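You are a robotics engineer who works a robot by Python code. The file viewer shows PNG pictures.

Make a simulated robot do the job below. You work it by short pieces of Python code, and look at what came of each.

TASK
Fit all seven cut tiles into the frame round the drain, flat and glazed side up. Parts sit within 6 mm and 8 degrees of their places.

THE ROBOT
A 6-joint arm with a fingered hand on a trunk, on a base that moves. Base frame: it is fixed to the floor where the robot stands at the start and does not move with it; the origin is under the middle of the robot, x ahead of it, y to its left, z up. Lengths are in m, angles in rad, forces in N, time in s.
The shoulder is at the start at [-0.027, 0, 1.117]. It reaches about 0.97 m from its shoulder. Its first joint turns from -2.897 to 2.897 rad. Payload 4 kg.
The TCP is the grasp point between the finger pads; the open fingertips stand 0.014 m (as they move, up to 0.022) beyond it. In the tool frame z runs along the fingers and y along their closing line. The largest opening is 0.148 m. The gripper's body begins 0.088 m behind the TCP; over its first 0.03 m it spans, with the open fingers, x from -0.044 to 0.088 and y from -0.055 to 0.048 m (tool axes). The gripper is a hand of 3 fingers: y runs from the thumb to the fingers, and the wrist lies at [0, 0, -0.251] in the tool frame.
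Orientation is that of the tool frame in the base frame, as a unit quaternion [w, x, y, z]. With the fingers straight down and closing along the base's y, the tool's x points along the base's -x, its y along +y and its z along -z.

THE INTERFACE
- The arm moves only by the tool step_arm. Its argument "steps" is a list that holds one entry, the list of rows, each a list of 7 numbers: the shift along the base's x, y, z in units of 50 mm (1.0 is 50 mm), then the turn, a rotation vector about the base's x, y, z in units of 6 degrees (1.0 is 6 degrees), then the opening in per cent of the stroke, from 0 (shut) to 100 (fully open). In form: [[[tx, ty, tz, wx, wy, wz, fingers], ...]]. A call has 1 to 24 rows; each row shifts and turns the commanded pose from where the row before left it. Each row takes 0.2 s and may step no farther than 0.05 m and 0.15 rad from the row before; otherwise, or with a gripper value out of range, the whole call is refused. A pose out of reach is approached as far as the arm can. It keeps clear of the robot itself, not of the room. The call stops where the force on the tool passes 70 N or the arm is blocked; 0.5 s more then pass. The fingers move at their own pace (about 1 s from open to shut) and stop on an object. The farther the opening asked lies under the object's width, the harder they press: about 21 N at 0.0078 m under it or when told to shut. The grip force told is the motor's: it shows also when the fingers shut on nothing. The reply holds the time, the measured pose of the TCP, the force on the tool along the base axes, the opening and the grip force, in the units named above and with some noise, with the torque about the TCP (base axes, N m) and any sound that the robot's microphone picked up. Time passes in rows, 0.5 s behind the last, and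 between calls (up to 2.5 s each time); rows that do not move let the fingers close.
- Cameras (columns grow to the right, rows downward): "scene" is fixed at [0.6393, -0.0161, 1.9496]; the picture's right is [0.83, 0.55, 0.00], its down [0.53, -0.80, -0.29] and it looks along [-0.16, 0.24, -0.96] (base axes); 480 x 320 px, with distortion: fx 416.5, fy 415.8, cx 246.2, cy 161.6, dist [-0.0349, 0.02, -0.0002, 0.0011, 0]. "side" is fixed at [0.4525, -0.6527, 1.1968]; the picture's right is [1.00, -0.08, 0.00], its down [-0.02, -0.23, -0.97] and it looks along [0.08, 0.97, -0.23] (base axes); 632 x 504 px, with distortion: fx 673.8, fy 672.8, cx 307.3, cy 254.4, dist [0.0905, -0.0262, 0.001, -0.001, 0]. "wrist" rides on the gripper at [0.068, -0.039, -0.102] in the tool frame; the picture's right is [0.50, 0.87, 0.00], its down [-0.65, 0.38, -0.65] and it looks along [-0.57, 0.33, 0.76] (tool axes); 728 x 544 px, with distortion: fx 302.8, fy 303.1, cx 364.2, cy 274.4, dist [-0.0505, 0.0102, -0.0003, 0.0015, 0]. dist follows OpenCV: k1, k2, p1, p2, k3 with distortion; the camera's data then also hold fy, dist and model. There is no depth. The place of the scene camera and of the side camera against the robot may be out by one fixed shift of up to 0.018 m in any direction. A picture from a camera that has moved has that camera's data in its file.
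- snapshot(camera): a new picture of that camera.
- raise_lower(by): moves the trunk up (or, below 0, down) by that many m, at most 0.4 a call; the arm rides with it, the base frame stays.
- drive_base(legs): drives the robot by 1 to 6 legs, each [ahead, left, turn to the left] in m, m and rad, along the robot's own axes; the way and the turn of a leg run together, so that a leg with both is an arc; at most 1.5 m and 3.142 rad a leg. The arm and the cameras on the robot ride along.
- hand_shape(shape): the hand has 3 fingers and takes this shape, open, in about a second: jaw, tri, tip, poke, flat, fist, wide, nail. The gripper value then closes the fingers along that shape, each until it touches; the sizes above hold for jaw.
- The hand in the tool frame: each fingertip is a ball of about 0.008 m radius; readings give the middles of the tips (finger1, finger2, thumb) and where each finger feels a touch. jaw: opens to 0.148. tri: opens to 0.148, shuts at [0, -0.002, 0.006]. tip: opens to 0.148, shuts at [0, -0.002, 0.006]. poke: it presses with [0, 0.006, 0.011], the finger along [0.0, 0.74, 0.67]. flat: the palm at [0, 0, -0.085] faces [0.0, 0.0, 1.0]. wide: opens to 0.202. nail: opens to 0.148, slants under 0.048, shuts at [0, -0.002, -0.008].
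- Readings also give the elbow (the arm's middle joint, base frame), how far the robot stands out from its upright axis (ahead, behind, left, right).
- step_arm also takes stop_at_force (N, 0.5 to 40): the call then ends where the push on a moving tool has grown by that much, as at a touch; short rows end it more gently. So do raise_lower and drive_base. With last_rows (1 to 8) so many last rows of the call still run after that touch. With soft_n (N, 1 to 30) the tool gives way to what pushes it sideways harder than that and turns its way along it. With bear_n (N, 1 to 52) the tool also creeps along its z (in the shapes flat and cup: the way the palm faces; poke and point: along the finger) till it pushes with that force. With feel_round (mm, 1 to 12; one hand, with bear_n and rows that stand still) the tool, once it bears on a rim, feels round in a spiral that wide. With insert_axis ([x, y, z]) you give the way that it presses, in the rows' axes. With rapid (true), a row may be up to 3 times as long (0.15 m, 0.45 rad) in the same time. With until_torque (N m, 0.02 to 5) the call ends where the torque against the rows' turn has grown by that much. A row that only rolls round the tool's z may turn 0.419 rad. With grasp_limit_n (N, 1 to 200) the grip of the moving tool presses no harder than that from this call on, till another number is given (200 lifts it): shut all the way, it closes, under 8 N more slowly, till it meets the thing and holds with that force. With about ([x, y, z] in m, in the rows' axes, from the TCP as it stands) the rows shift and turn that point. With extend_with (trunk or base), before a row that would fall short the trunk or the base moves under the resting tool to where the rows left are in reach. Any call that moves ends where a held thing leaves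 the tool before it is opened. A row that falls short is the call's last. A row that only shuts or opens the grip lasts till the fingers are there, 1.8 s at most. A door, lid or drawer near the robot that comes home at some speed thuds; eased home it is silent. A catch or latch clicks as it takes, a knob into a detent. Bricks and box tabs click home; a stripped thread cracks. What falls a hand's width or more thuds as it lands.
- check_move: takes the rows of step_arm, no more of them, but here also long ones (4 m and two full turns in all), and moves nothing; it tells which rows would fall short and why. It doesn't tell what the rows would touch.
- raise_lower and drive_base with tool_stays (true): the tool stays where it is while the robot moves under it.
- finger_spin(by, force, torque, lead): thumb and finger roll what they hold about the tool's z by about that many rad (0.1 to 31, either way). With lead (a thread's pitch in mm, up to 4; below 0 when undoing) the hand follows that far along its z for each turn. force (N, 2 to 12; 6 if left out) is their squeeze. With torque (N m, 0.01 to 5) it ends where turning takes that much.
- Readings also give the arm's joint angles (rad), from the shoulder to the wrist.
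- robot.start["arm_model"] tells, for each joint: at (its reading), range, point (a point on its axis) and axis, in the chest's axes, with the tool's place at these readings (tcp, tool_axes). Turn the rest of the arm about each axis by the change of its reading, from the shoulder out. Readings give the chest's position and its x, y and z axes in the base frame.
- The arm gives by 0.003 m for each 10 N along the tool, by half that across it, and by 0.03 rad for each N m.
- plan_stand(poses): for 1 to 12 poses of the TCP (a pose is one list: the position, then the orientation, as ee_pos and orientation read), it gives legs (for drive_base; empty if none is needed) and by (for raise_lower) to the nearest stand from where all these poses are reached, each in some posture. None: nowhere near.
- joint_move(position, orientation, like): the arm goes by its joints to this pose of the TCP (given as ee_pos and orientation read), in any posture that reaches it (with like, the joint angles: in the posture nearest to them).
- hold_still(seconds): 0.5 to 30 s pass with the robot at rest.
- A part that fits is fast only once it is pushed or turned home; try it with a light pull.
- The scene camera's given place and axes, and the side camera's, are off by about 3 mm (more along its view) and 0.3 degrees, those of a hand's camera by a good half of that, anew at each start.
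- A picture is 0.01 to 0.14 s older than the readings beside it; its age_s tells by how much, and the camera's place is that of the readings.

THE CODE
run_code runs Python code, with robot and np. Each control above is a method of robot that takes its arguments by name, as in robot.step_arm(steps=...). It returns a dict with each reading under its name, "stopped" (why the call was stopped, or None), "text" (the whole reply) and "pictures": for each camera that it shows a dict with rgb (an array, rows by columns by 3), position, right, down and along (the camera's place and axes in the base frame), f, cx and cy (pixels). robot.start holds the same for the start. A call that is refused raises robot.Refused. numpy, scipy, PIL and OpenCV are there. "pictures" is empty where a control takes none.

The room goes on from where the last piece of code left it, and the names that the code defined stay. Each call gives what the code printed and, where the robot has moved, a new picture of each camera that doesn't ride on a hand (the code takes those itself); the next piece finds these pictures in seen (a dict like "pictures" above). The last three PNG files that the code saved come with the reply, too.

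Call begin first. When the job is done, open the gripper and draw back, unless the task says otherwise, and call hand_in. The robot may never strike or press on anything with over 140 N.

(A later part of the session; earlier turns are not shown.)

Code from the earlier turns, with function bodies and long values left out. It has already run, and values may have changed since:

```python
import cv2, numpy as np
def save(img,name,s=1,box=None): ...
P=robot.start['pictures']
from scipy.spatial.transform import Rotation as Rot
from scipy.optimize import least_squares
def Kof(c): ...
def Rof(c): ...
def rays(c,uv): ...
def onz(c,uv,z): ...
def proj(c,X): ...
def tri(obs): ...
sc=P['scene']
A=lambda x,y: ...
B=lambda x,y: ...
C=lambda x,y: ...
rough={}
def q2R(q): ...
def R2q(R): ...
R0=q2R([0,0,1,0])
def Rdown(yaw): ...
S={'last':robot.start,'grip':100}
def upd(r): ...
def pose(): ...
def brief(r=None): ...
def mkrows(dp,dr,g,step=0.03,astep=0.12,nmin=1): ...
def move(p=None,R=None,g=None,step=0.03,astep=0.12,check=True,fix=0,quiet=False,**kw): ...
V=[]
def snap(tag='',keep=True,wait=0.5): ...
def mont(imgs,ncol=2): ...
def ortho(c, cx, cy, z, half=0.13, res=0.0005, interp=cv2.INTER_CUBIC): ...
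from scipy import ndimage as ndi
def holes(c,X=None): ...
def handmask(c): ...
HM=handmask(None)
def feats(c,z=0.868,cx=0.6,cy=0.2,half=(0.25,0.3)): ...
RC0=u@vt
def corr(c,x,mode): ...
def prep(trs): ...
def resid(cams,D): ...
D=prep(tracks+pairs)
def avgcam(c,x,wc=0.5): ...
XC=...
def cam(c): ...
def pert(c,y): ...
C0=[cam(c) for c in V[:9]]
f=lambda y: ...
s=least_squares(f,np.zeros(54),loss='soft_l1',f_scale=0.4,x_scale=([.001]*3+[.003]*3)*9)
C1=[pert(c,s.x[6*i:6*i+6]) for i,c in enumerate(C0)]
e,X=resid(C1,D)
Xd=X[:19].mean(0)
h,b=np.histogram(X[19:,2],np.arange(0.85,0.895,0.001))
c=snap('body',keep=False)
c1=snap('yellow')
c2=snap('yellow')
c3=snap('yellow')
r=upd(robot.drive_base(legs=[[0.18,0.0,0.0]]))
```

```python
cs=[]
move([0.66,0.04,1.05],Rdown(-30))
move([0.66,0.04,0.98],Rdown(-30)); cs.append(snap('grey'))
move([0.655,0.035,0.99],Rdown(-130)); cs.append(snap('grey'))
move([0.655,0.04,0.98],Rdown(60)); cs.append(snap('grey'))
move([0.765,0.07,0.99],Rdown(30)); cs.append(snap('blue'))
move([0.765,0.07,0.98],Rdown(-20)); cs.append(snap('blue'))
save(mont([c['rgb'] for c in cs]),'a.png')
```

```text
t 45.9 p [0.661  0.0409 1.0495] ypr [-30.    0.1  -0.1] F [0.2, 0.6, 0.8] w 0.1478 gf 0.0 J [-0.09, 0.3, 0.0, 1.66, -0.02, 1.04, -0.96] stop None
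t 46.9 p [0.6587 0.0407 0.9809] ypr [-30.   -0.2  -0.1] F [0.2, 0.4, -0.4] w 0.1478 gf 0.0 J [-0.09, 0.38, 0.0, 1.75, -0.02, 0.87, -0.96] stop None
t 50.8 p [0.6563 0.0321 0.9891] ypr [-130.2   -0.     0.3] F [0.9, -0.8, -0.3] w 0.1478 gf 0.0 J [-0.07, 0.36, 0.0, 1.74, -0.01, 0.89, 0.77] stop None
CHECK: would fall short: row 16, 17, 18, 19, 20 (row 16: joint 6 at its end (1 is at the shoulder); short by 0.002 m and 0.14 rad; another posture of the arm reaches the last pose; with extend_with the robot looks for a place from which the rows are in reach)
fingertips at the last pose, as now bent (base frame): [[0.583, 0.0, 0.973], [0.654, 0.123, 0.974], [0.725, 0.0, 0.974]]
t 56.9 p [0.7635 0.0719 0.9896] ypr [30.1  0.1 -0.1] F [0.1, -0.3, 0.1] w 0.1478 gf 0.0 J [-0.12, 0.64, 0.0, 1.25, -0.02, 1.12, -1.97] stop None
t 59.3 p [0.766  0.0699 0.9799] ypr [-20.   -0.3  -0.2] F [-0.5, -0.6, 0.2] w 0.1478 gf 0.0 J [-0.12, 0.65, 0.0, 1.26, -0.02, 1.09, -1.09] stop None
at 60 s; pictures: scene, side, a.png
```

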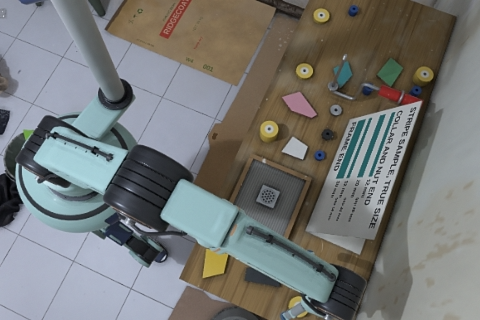

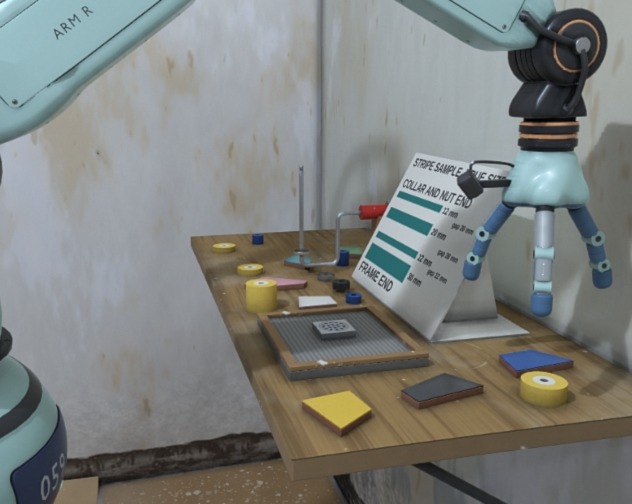

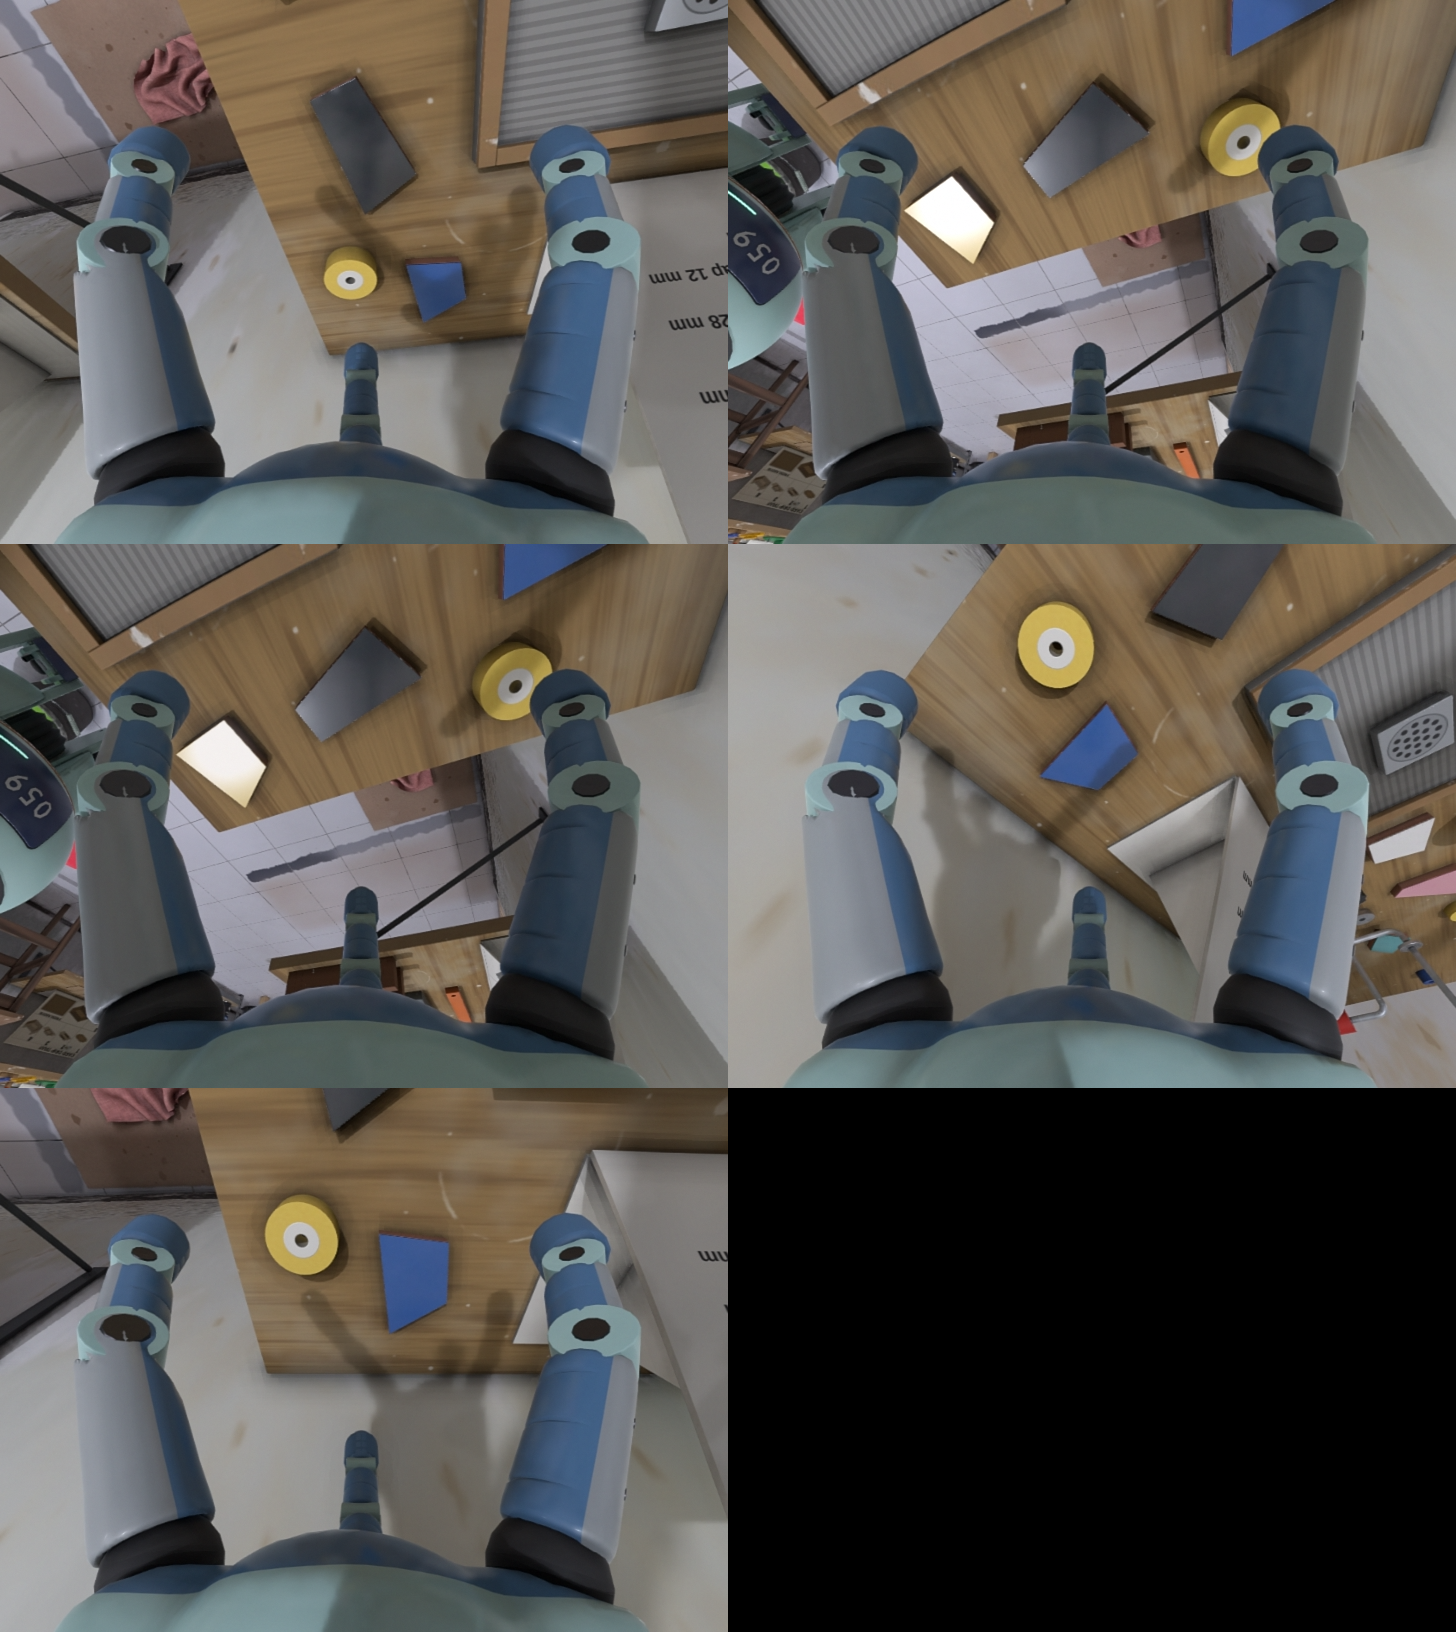

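```python
def yaw_now():
    r=S['last'];J=r['joint angles'];est=np.degrees(-(J[6]+np.pi/2+J[0])+r['robot x, y, heading'][2])
    M=(q2R(r['orientation'])*R0.inv()).as_matrix(); y=np.degrees(np.arctan2(M[1,0]-M[0,1],M[0,0]+M[1,1]))
    return y+360*np.round((est-y)/360)
def go(p=None,yaw=None,g=None,step=0.03,astep=0.12,fix=0,quiet=False,tilt=None,**kw):
    p0,_=pose(); y0=yaw_now()
    if yaw is None: yaw=y0
    p=p0 if p is None else np.array(p,float)
    n=int(abs(yaw-y0)//150)+1
    for k in range(1,n+1):
        R=Rdown(y0+(yaw-y0)*k/n)
        if tilt is not None: R=Rot.from_rotvec(np.radians(tilt)*k/n)*R
        r=move(p0+(p-p0)*k/n,R,g,step,astep,fix=fix if k==n else 0,quiet=quiet or k<n,**kw)
        if r is None: raise RuntimeError('not reachable')
        if r['stopped'] and 'stop_at_force' not in kw: raise RuntimeError('stopped')
    return r
cs=[]
go([0.765,0.07,1.0],-80); cs.append(snap('blue'))
go([0.70,0.06,1.10],-40)
go([0.55,0.10,1.17],-20)
r=upd(robot.drive_base(legs=[[0.02,0.30,0.0],[0,0,0.175]])); print(r['text'])
cs.append(snap('over'))
save(mont([c['rgb'] for c in cs]),'a.png')
```

```text
t 62.1 p [0.7654 0.0703 0.9995] ypr [-80.2   0.    0.3] F [1.3, -0.3, 0.7] w 0.1478 gf 0.1 J [-0.12, 0.63, 0.0, 1.23, -0.01, 1.14, -0.05] stop None
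t 64.3 p [0.7016 0.0592 1.1004] ypr [-40.1  -0.2   0.2] F [0.7, 0.2, -0.7] w 0.1478 gf 0.1 J [-0.12, 0.36, 0.0, 1.4, -0.02, 1.23, -0.74] stop None
t 66.1 p [0.5482 0.1007 1.1699] ypr [-19.8   0.   -0. ] F [1.0, 0.0, -0.8] w 0.1478 gf 0.1 J [-0.28, -0.05, 0.0, 1.79, -0.04, 1.27, -0.93] stop None
t: 70.2
ee_pos: [0.5431, 0.4663, 1.1706]
orientation: [-0.001, 0.083, 0.997, -0.001]
ft_force: [1.0, -0.1, -0.5]
moment: [-0.01, 0.0, 0.04]
gripper_width: 0.1478
gripper_force: 0.0
shape: jaw
fingertips: [[0.0705, 0.0408, 0.0062], [-0.0713, 0.0411, 0.0057], [-0.0002, -0.0818, 0.0059]]
joint angles: [-0.283, -0.051, 0.0, 1.791, -0.042, 1.272, -0.934]
elbow: [0.2381, 0.3167, 1.4875]
trunk travel left (down, up): [-0.268, 0.049]
robot x, y, heading: [0.1939, 0.3025, 0.179]
stands out: [0.461, 0.283, 0.358, 0.26]
chest position: [0.142, 0.2906, 1.1225]
chest axes: [[0.9748, 0.1742, -0.1395], [-0.1759, 0.9844, 0.0], [0.1374, 0.0245, 0.9902]]
at 71 s; pictures: scene, side, a.png
```

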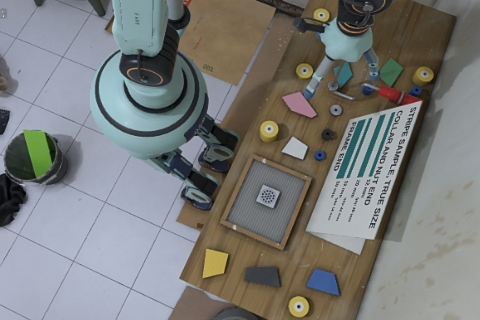

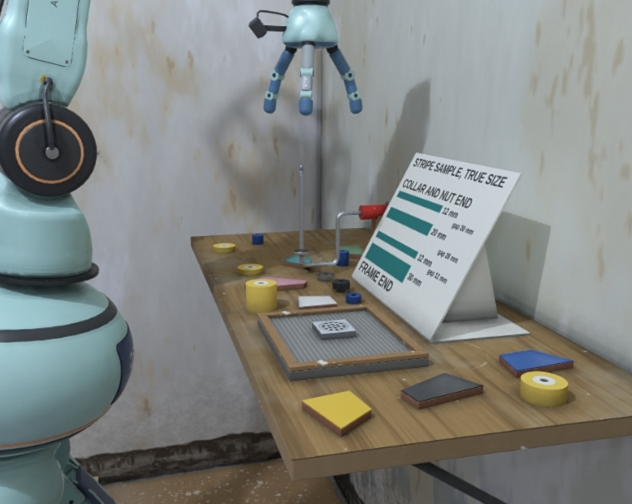

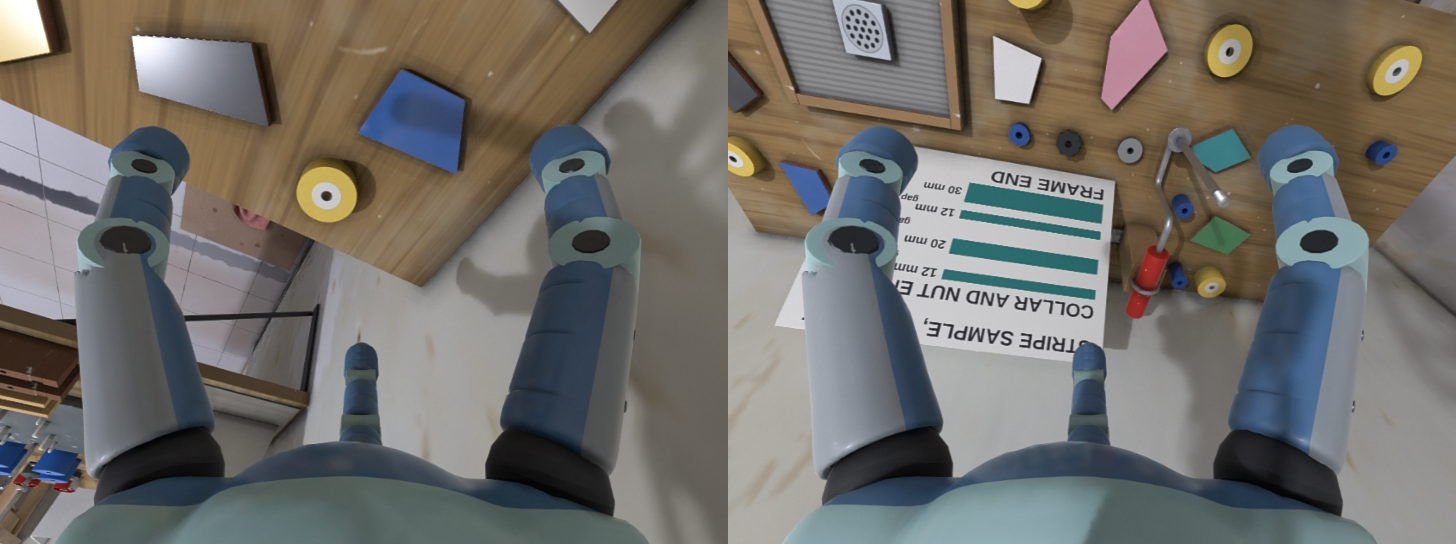

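```python
cs=[]
go([0.60,0.66,1.15],-10); cs.append(snap('teal'))
go([0.58,0.71,1.12],-70); cs.append(snap('teal'))
go([0.55,0.66,1.13],-130); cs.append(snap('teal'))
go([0.55,0.62,1.13],60); cs.append(snap('teal'))
save(mont([c['rgb'] for c in cs]),'a.png')
save(mont([ortho(cam(c),0.58,0.63,0.868,0.18,0.0005)[0] for c in cs]),'b.png')
```

```text
t 72.6 p [0.599  0.6611 1.1491] ypr [-10.   -0.1  -0.2] F [0.2, 0.6, 0.1] w 0.1478 gf 0.1 J [-0.57, 0.39, 0.0, 1.25, -0.08, 1.39, -0.63] stop None
t 75.4 p [0.5822 0.7079 1.12  ] ypr [-70.4  -0.1  -0.2] F [-0.3, 0.4, -0.5] w 0.1478 gf 0.1 J [-0.65, 0.46, 0.0, 1.22, -0.09, 1.35, 0.5] stop None
t 78.0 p [0.5487 0.6611 1.1288] ypr [-130.1   -0.5    0.2] F [0.5, -0.2, -0.1] w 0.1478 gf 0.0 J [-0.64, 0.29, 0.0, 1.47, -0.09, 1.26, 1.54] stop None
t 85.0 p [0.549  0.6205 1.1298] ypr [60.  -0.   0.2] F [0.2, 0.1, 0.4] w 0.1478 gf 0.1 J [-0.57, 0.21, 0.0, 1.58, -0.08, 1.23, -1.85] stop None
at 85 s; pictures: scene, side, a.png, b.png
```

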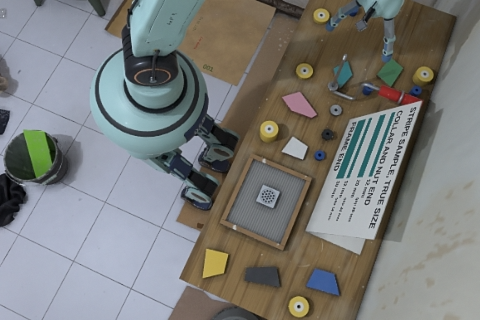

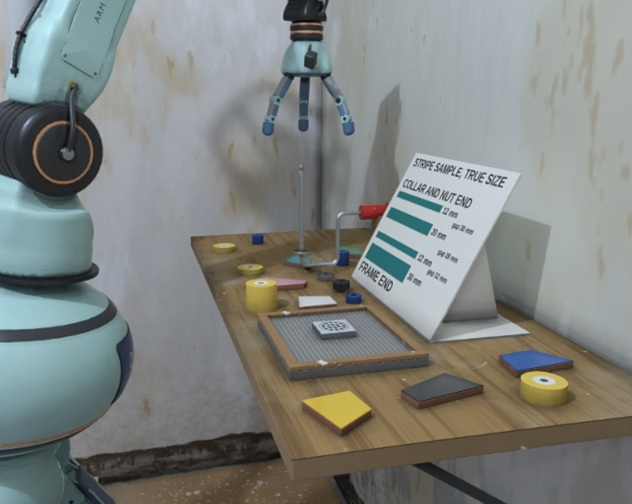

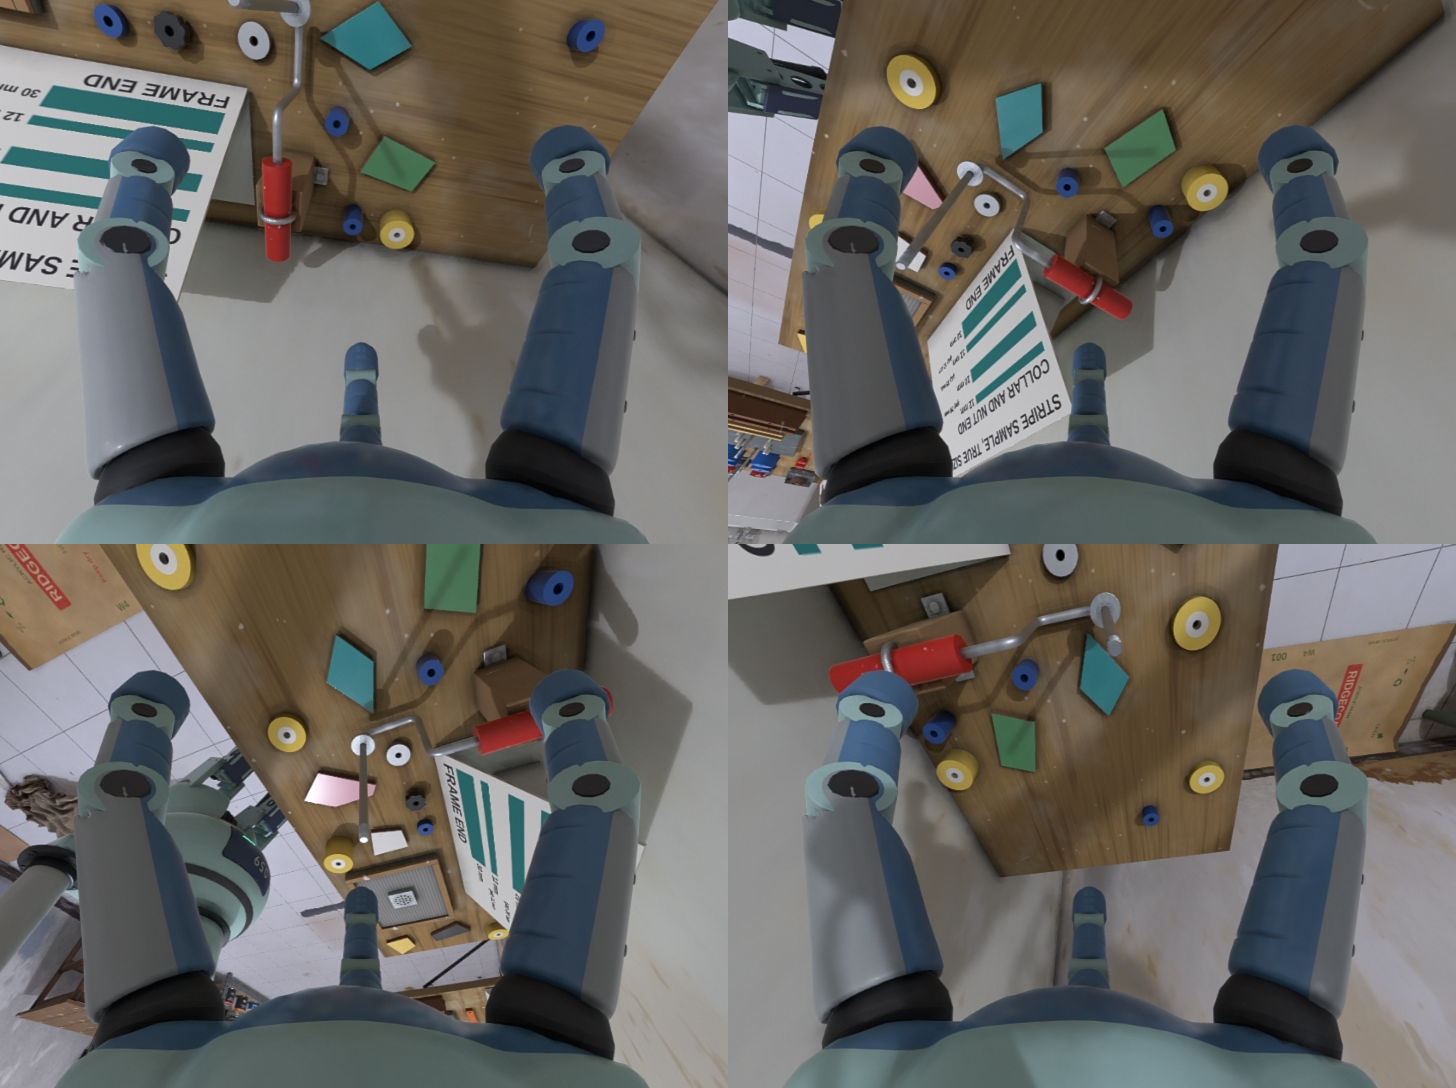

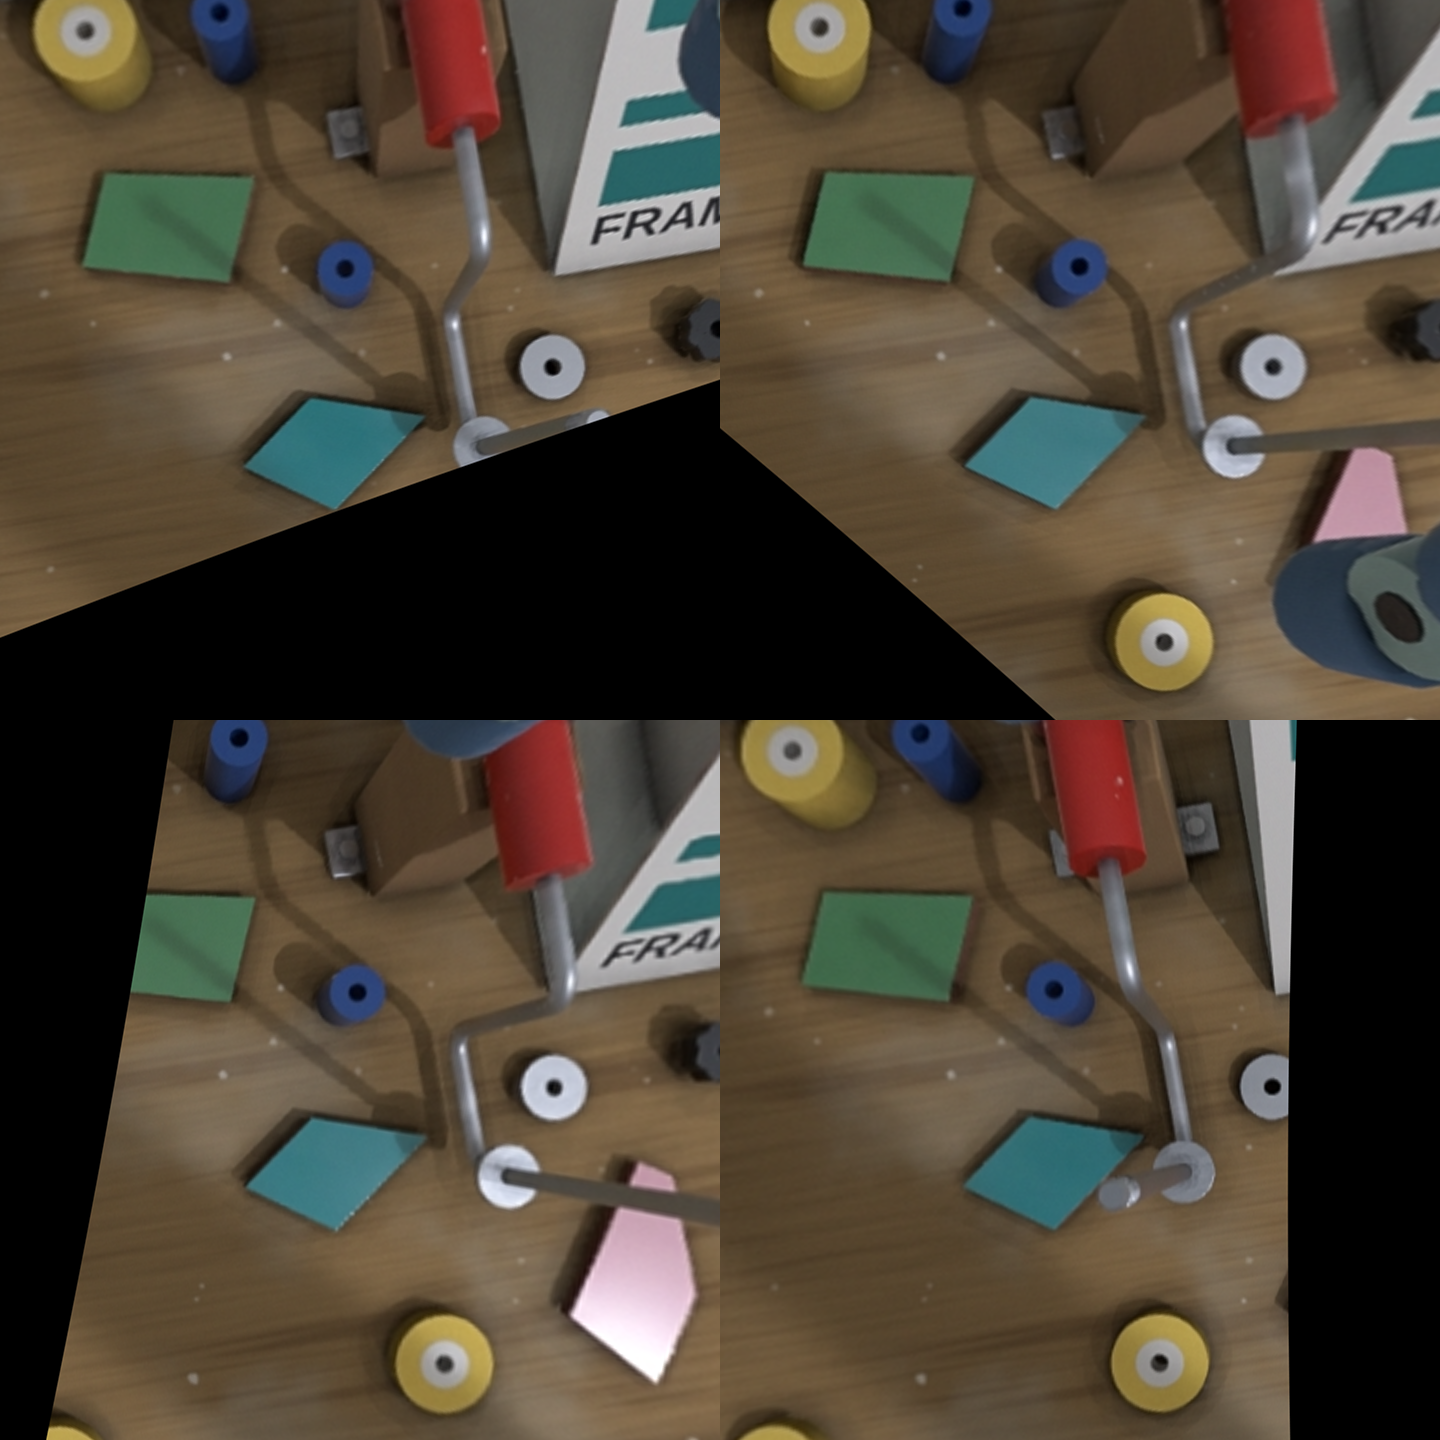

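```python
cs=[]
go([0.60,0.73,1.13],-10)
go([0.635,0.735,1.01],-10); cs.append(snap('green'))
go([0.625,0.745,1.0],-90); cs.append(snap('green'))
go([0.535,0.70,1.02],-110); cs.append(snap('teal'))
go([0.535,0.70,1.14],-90)
go([0.47,0.45,1.14],-10)
go([0.47,0.45,1.02],-10); cs.append(snap('pink'))
go([0.48,0.44,1.0],50); cs.append(snap('pink'))
go([0.53,0.37,0.99],20); cs.append(snap('white'))
save(mont([c['rgb'] for c in cs]),'a.png')
```

```text
t 88.2 p [0.6022 0.7283 1.1294] ypr [-10.   -0.    0.1] F [0.4, 0.2, -0.1] w 0.1478 gf 0.1 J [-0.65, 0.56, 0.0, 1.03, -0.08, 1.44, -0.56] stop None
t 89.7 p [0.6318 0.7362 1.0112] ypr [-10.   0.  -0.] F [1.1, 0.6, -0.7] w 0.1478 gf 0.0 J [-0.61, 0.7, 0.0, 1.1, -0.09, 1.22, -0.59] stop None
t 93.0 p [0.6255 0.7435 0.999 ] ypr [-89.8   0.3  -0.3] F [0.0, 0.9, 0.5] w 0.1478 gf 0.1 J [-0.62, 0.72, 0.0, 1.1, -0.09, 1.21, 0.82] stop None
t 94.7 p [0.5346 0.6994 1.0209] ypr [-1.104e+02 -3.000e-01  1.000e-01] F [0.6, 0.9, 0.2] w 0.1478 gf 0.1 J [-0.69, 0.43, 0.0, 1.57, -0.11, 1.02, 1.27] stop None
t 96.5 p [0.5365 0.6994 1.1387] ypr [-89.8   0.1   0.1] F [0.1, 0.2, 0.8] w 0.1478 gf 0.1 J [-0.71, 0.35, 0.0, 1.36, -0.09, 1.33, 0.9] stop None
t 99.5 p [0.4698 0.4491 1.1411] ypr [-10.2  -0.1  -0.2] F [-0.4, -0.1, 0.8] w 0.1478 gf 0.1 J [-0.34, -0.22, 0.0, 2.07, -0.05, 1.16, -0.86] stop None
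t 101.0 p [0.4694 0.4521 1.019 ] ypr [-10.   -0.    0.2] F [-0.7, 0.7, 0.8] w 0.1478 gf 0.1 J [-0.32, -0.06, 0.0, 2.29, -0.06, 0.78, -0.86] stop None
t 103.6 p [0.4797 0.4389 0.9995] ypr [50.2  0.2 -0.1] F [-0.6, -0.3, -0.1] w 0.1478 gf 0.1 J [-0.27, -0.02, 0.0, 2.3, -0.05, 0.73, -1.96] stop None
t 105.7 p [0.5313 0.3702 0.9913] ypr [19.9 -0.  -0.2] F [-0.9, -0.6, 0.2] w 0.1478 gf 0.2 J [-0.03, 0.06, 0.0, 2.22, -0.01, 0.72, -1.71] stop None
at 106 s; pictures: scene, side, a.png
```

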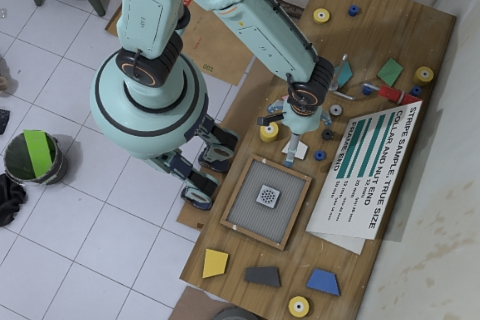

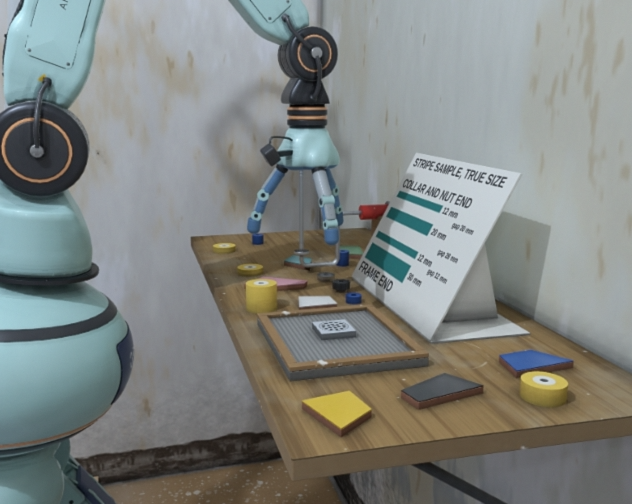

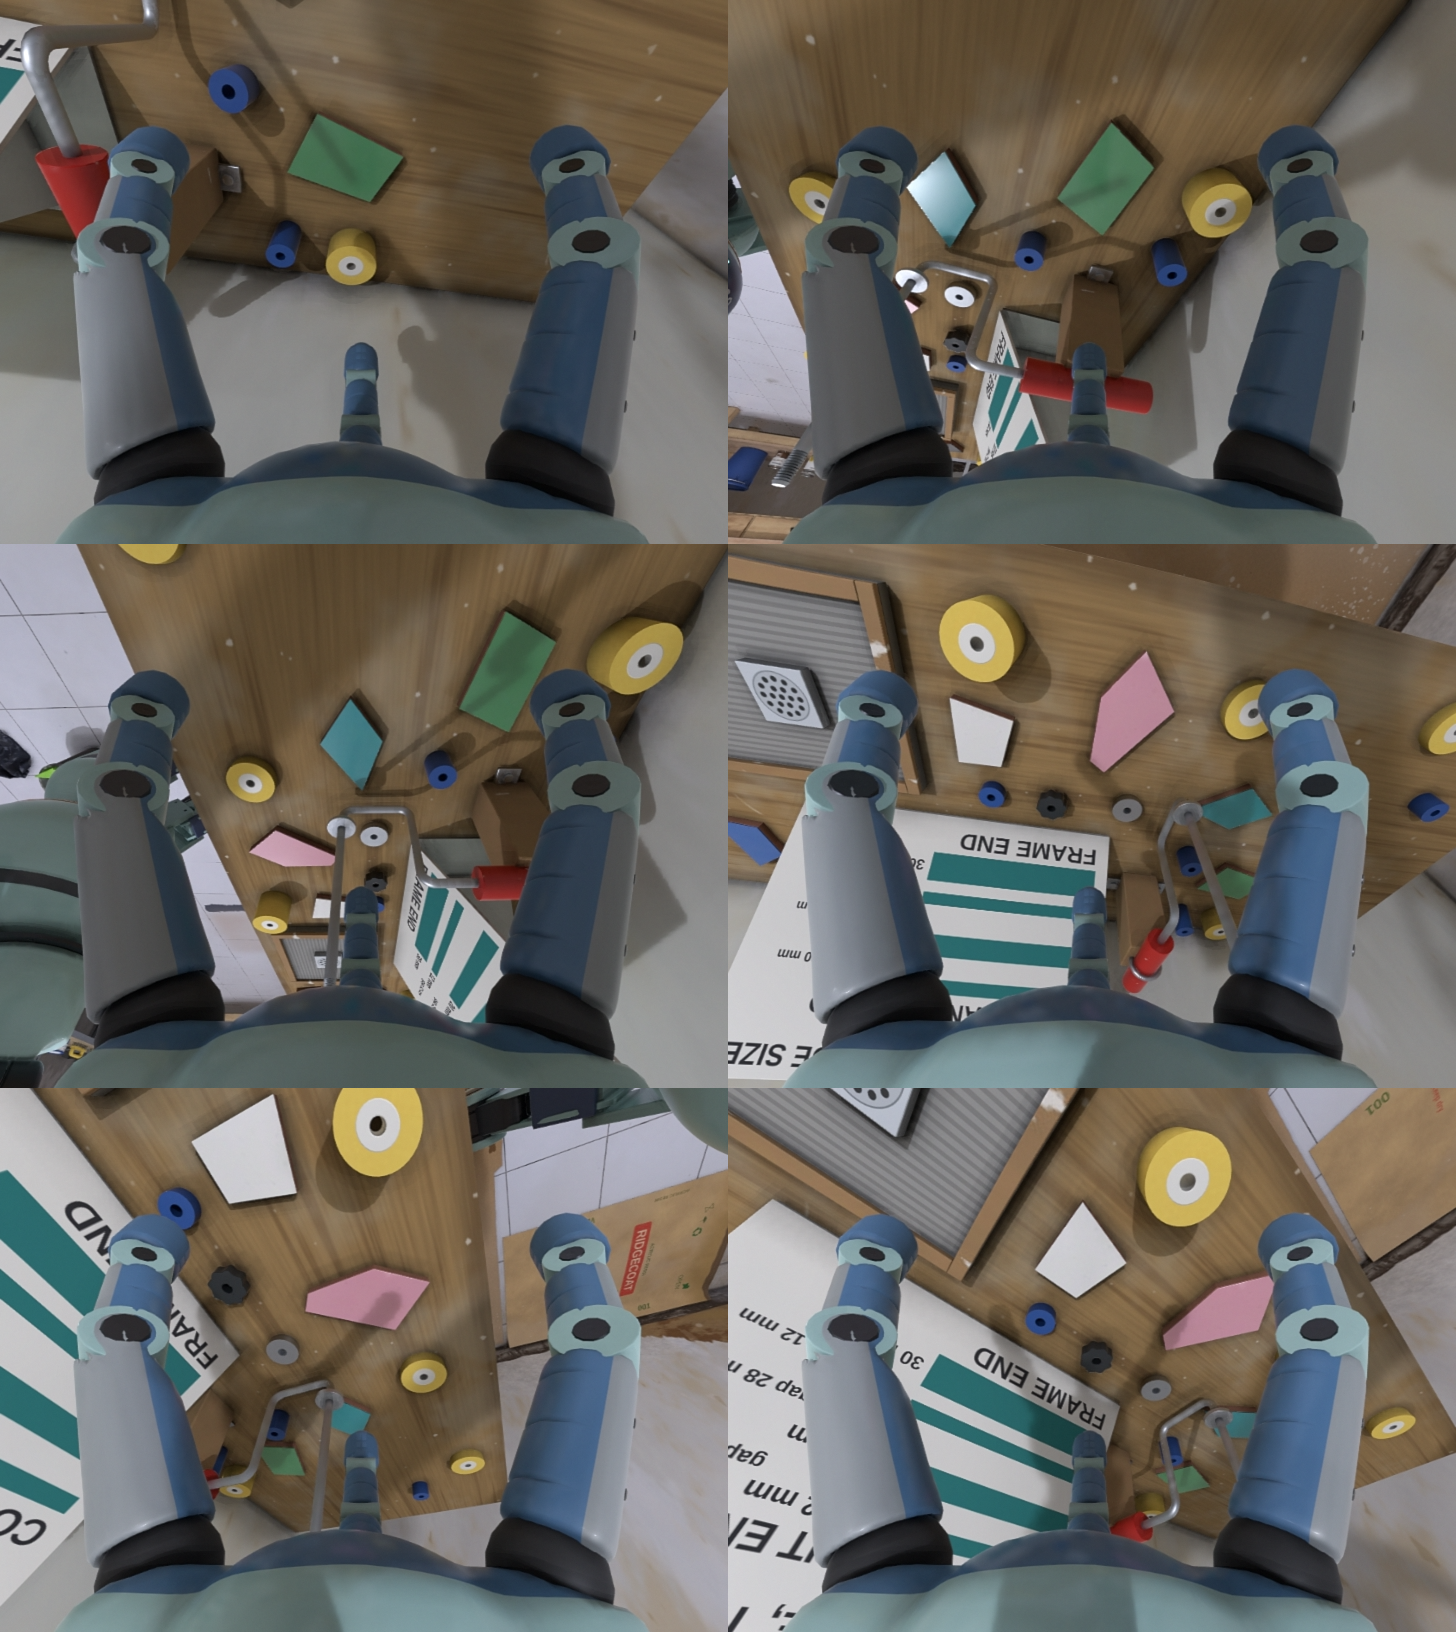

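```python
go([0.52,0.385,0.98],-50); snap('white')
go([0.50,0.40,1.03],-130); snap('white')
go([0.52,0.30,1.05],-30); snap('f')
print([(i,c['tag']) for i,c in enumerate(V)])
ZT=0.868
best=dict(yellow=10,grey=12,blue=16,white=29,pink=26,teal=25,green=23)
ims=[];FF={}
for n,i in best.items():
    im,f,g=ortho(cam(V[i]),rough[n][0],rough[n][1],ZT,0.07,0.0004);FF[n]=f
    cv2.putText(im,n+str(i),(5,20),0,0.6,(255,255,255),1);ims.append(im)
save(mont(ims,4),'a.png')
```

```text
t 108.8 p [0.5206 0.3849 0.9804] ypr [-50.1  -0.1  -0.2] F [0.8, 0.4, 0.1] w 0.1478 gf 0.1 J [-0.07, 0.06, 0.0, 2.26, -0.02, 0.68, -0.44] stop None
t 112.0 p [0.4991 0.399  1.0305] ypr [-1.302e+02 -0.000e+00 -1.000e-01] F [0.3, -0.4, 0.0] w 0.1478 gf 0.1 J [-0.14, -0.07, 0.0, 2.25, -0.03, 0.82, 1.03] stop None
t 116.0 p [0.5206 0.2983 1.0498] ypr [-29.9   0.2   0.1] F [0.2, 0.1, 0.6] w 0.1478 gf 0.0 J [0.19, -0.09, 0.0, 2.2, 0.04, 0.89, -1.08] stop None
[(0, 'f0'), (1, 'f1'), (2, 'f2'), (3, 'f3'), (4, 'f4'), (5, 'f5'), (6, 'f6'), (7, 'f7'), (8, 'f8'), (9, 'yellow'), (10, 'yellow'), (11, 'yellow'), (12, 'grey'), (13, 'grey'), (14, 'grey'), (15, 'blue'), (16, 'blue'), (17, 'blue'), (18, 'over'), (19, 'teal'), (20, 'teal'), (21, 'teal'), (22, 'teal'), (23, 'green'), (24, 'green'), (25, 'teal'), (26, 'pink'), (27, 'pink'), (28, 'white'), (29, 'white'), (30, 'white'), (31, 'f')]
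at 116 s; pictures: scene, side, a.png
```

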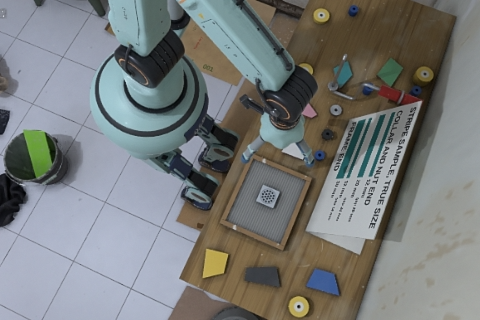

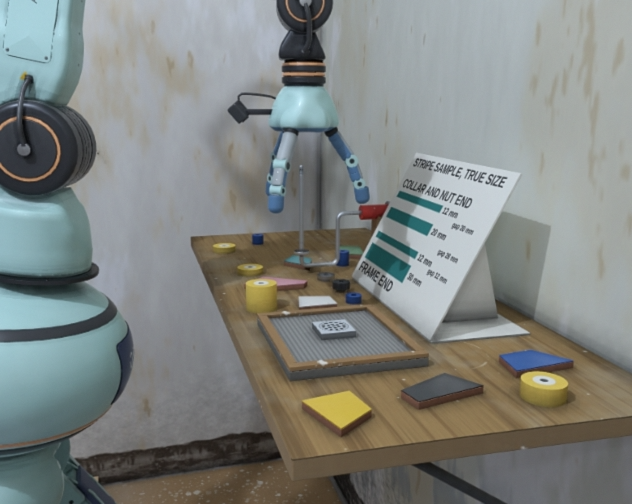

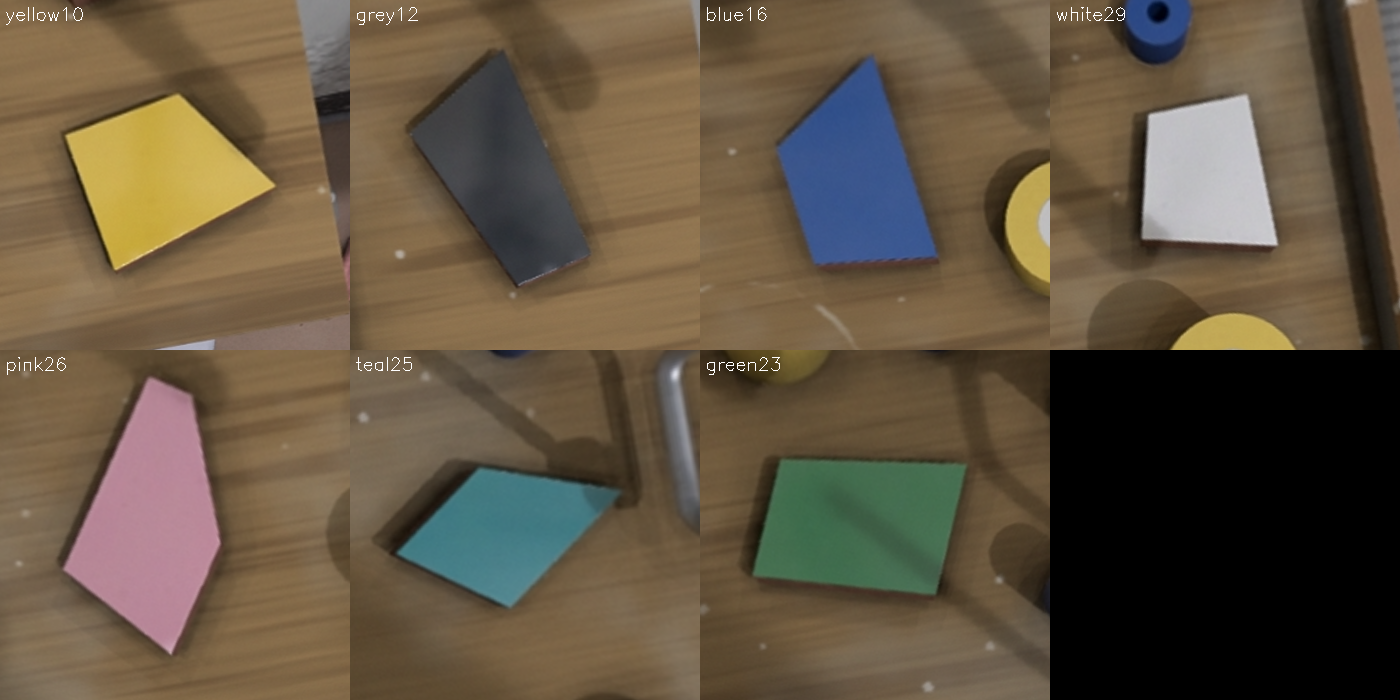

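```python
init=dict(yellow=[(66,135),(116,270),(275,185),(179,94)],grey=[(61,135),(169,285),(240,254),(151,51)],blue=[(78,149),(114,265),(237,258),(173,56)],white=[(98,114),(92,239),(227,245),(197,95)],
 pink=[(149,26),(63,219),(172,304),(220,194),(193,47)],teal=[(47,202),(160,258),(271,141),(128,117)],green=[(80,109),(54,225),(237,245),(266,114)])
def area(p): return 0.5*np.sum(p[:,0]*np.roll(p[:,1],-1)-p[:,1]*np.roll(p[:,0],-1))
def centroid(p):
    q=np.roll(p,-1,0);cr=p[:,0]*q[:,1]-p[:,1]*q[:,0];return ((p+q)*cr[:,None]).sum(0)/(3*cr.sum())
T0={}
for n,p in init.items():
    p=np.array(p,float);T0[n]=FF[n](p[:,0],p[:,1]);assert area(T0[n])>0
def samp(c,pts):
    uv=proj(c,pts.reshape(-1,3))
    im=c['rgb'].astype(np.float32)
    v=np.stack([ndi.map_coordinates(im[...,k],[uv[:,1],uv[:,0]],order=1,mode='nearest') for k in range(3)],-1)
    ok=(uv[:,0]>1)&(uv[:,0]<im.shape[1]-2)&(uv[:,1]>1)&(uv[:,1]<im.shape[0]-2)
    return v.reshape(*pts.shape[:-1],3),ok.reshape(pts.shape[:-1]),uv.reshape(*pts.shape[:-1],2)
def edgepts(c,poly,z,rng=0.003,mask=None,inside=1,ns=16,thr=14):
    out=[]
    ts=np.arange(-rng,rng+1e-9,0.0001)
    for k in range(len(poly)):
        a,b=poly[k],poly[(k+1)%len(poly)];L=np.linalg.norm(b-a);d=(b-a)/L;nrm=np.array([d[1],-d[0]])*inside
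        m=min(0.005,L*0.25)
        for s_ in np.linspace(m,L-m,ns):
            xy=a+d*(s_+np.linspace(-0.001,0.001,5))[:,None,None]+nrm*ts[None,:,None]
            v,ok,uv=samp(c,np.concatenate([xy,np.full(xy.shape[:2]+(1,),z)],-1))
            if not ok.all(): continue
            if mask is not None and not mask[uv[...,1].astype(int),uv[...,0].astype(int)].all(): continue
            v=v.mean(0); gr=np.linalg.norm(ndi.gaussian_filter1d(v,2.5,axis=0,order=1),axis=1)*10
            if gr.max()<thr: continue
            pk=[i for i in range(2,len(ts)-2) if gr[i]>=gr[i-1] and gr[i]>gr[i+1] and gr[i]>max(thr,0.45*gr.max())]
            if not pk: continue
            i=pk[0]; lo=i;hi=i
            while lo>0 and gr[lo-1]>0.6*gr[i] and gr[lo-1]<=gr[lo]:lo-=1
            while hi<len(ts)-1 and gr[hi+1]>0.6*gr[i] and gr[hi+1]<=gr[hi]:hi+=1
            t=np.average(ts[lo:hi+1],weights=gr[lo:hi+1]-0.6*gr[i]+1e-6)
            out.append((k,*(a+d*s_+nrm*t)))
    return np.array(out).reshape(-1,3)
def edist(poly,E):
    k=E[:,0].astype(int);a=poly[k];b=np.roll(poly,-1,0)[k];d=(b-a)/np.linalg.norm(b-a,axis=1)[:,None]
    return (E[:,1]-a[:,0])*d[:,1]-(E[:,2]-a[:,1])*d[:,0]
def fitpoly(c,poly,z,**kw):
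    p=poly.copy()
    for rng in(0.0035,0.002):
        E=edgepts(c,p,z,rng,**kw)
        if len(E)<10: return None,None
        s=least_squares(lambda x:np.r_[edist(x.reshape(-1,2),E),0.01*(x-p.ravel())]*1000,p.ravel(),loss='cauchy',f_scale=0.2,x_scale=0.001)
        p=s.x.reshape(-1,2)
    return p,[int(((E[:,0]==k)&(np.abs(edist(p,E))<0.0004)).sum()) for k in range(len(p))]
def desc(p):
    e=np.roll(p,-1,0)-p;L=np.linalg.norm(e,axis=1);a=np.arctan2(e[:,1],e[:,0]);ang=180-np.degrees((a-np.roll(a,1))%(2*np.pi))
    return 'L '+str((L*1000).round(1).tolist())+' ang '+str(ang.round(1).tolist())+' c '+str(centroid(p).round(4).tolist())
views=dict(yellow=[0,9,10,11],grey=[12,13,17,0],blue=[15,16,17,12],white=[26,27,28,29,30],pink=[26,27,29,30,18],teal=[20,21,22,25],green=[23,24,20,22,25])
FIT={}
for n in views:
    FIT[n]=[]
    for i in views[n]:
        p,cnt=fitpoly(cam(V[i]),T0[n],ZT,mask=HM)
        if p is None: continue
        print(n,i,desc(p),cnt)
        if min(cnt)>=7: FIT[n].append((i,p))
```

```text
yellow 0 L [57.9, 73.1, 54.1, 48.5] ang [89.9, 82.7, 71.0, 116.4] c [0.5335, 0.0008] [16, 16, 16, 16]
yellow 9 L [58.2, 73.1, 54.0, 48.4] ang [89.7, 82.5, 71.1, 116.8] c [0.533, 0.0002] [16, 16, 16, 16]
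yellow 10 L [57.9, 73.1, 53.8, 48.5] ang [90.0, 82.3, 71.2, 116.5] c [0.5335, 0.0009] [16, 16, 16, 16]
yellow 11 L [58.1, 73.3, 54.2, 48.5] ang [90.0, 82.5, 71.0, 116.5] c [0.5334, -0.0002] [16, 16, 16, 16]
grey 12 L [74.3, 32.0, 89.2, 50.3] ang [96.5, 102.8, 89.4, 71.3] c [0.6524, 0.0422] [16, 13, 10, 15]
grey 13 L [74.6, 31.9, 89.8, 50.3] ang [97.7, 101.8, 90.1, 70.3] c [0.651, 0.0412] [16, 16, 12, 11]
grey 17 L [74.8, 32.2, 89.6, 50.3] ang [97.0, 102.1, 89.8, 71.1] c [0.6511, 0.0415] [15, 16, 16, 16]
grey 0 L [66.5, 37.7, 98.2, 50.7] ang [97.3, 127.8, 64.3, 70.7] c [0.6512, 0.0416] [16, 0, 11, 8]
blue 15 L [48.8, 49.9, 85.3, 53.7] ang [116.6, 104.5, 75.3, 63.6] c [0.7844, 0.1126] [16, 16, 15, 16]
blue 16 L [48.8, 49.7, 85.2, 53.8] ang [116.3, 104.6, 75.5, 63.6] c [0.7843, 0.1116] [16, 15, 16, 16]
blue 17 L [48.6, 50.0, 85.1, 53.8] ang [116.6, 104.4, 75.4, 63.6] c [0.7843, 0.1126] [16, 16, 16, 16]
blue 12 L [49.4, 50.1, 85.2, 53.7] ang [116.7, 103.5, 76.0, 63.8] c [0.786, 0.113] [15, 13, 16, 14]
white 26 L [49.9, 54.7, 62.1, 40.6] ang [104.9, 89.7, 75.8, 89.5] c [0.5428, 0.3727] [16, 16, 16, 16]
white 27 L [49.9, 54.4, 61.7, 40.1] ang [104.7, 89.5, 75.7, 90.0] c [0.5427, 0.3725] [16, 16, 16, 16]
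white 28 L [50.1, 54.5, 61.8, 40.3] ang [104.5, 89.7, 75.8, 90.1] c [0.5439, 0.3726] [16, 16, 16, 16]
white 29 L [50.0, 54.8, 61.9, 40.4] ang [104.6, 89.7, 75.7, 90.1] c [0.5433, 0.3727] [16, 16, 16, 16]
white 30 L [50.0, 54.5, 62.0, 40.2] ang [104.5, 90.0, 75.5, 90.0] c [0.5429, 0.3726] [16, 16, 16, 16]
pink 26 L [84.5, 55.1, 48.7, 60.5, 18.5] ang [90.4, 104.2, 75.7, 145.0, 124.8] c [0.4827, 0.491] [16, 16, 16, 16, 16]
pink 27 L [83.8, 55.0, 48.6, 60.2, 18.1] ang [90.9, 104.2, 75.6, 144.6, 124.7] c [0.4825, 0.4899] [16, 16, 16, 16, 16]
pink 29 L [84.9, 55.0, 49.1, 60.3, 18.4] ang [90.0, 104.2, 75.7, 144.9, 125.3] c [0.483, 0.4909] [12, 0, 5, 16, 16]
pink 30 L [85.1, 54.9, 48.4, 59.9, 18.6] ang [87.6, 103.6, 76.3, 144.8, 127.7] c [0.483, 0.4907] [0, 5, 16, 16, 4]
pink 18 L [84.3, 55.0, 48.7, 60.6, 18.3] ang [90.9, 104.2, 75.7, 144.7, 124.4] c [0.482, 0.4908] [16, 14, 13, 16, 16]
teal 20 L [51.2, 65.3, 58.5, 48.3] ang [70.4, 109.0, 54.9, 125.7] c [0.536, 0.6438] [16, 16, 16, 16]
teal 21 L [51.1, 65.6, 59.0, 47.9] ang [71.2, 108.5, 54.9, 125.4] c [0.5354, 0.6434] [16, 16, 16, 16]
teal 22 L [51.3, 65.6, 59.1, 48.0] ang [71.3, 108.4, 55.1, 125.2] c [0.5359, 0.6447] [16, 14, 16, 16]
teal 25 L [50.7, 65.4, 58.7, 48.0] ang [71.1, 108.9, 54.8, 125.2] c [0.5356, 0.6449] [16, 16, 16, 16]
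green 23 L [48.0, 74.0, 53.8, 74.5] ang [102.2, 82.2, 97.2, 78.3] c [0.6476, 0.7259] [16, 16, 16, 16]
green 24 L [48.2, 73.8, 53.9, 74.8] ang [101.9, 82.4, 97.6, 78.1] c [0.6477, 0.7258] [16, 16, 16, 16]
green 20 L [48.1, 74.0, 53.8, 74.8] ang [102.3, 82.0, 97.8, 77.9] c [0.6479, 0.7253] [16, 16, 16, 16]
green 22 L [47.1, 73.5, 54.1, 74.6] ang [102.1, 83.3, 96.7, 78.0] c [0.6481, 0.7257] [10, 15, 16, 16]
green 25 L [48.1, 73.7, 54.1, 74.8] ang [102.0, 82.6, 97.5, 77.9] c [0.6475, 0.7265] [16, 16, 16, 9]
at 116 s; pictures: none, as the robot has not moved
```

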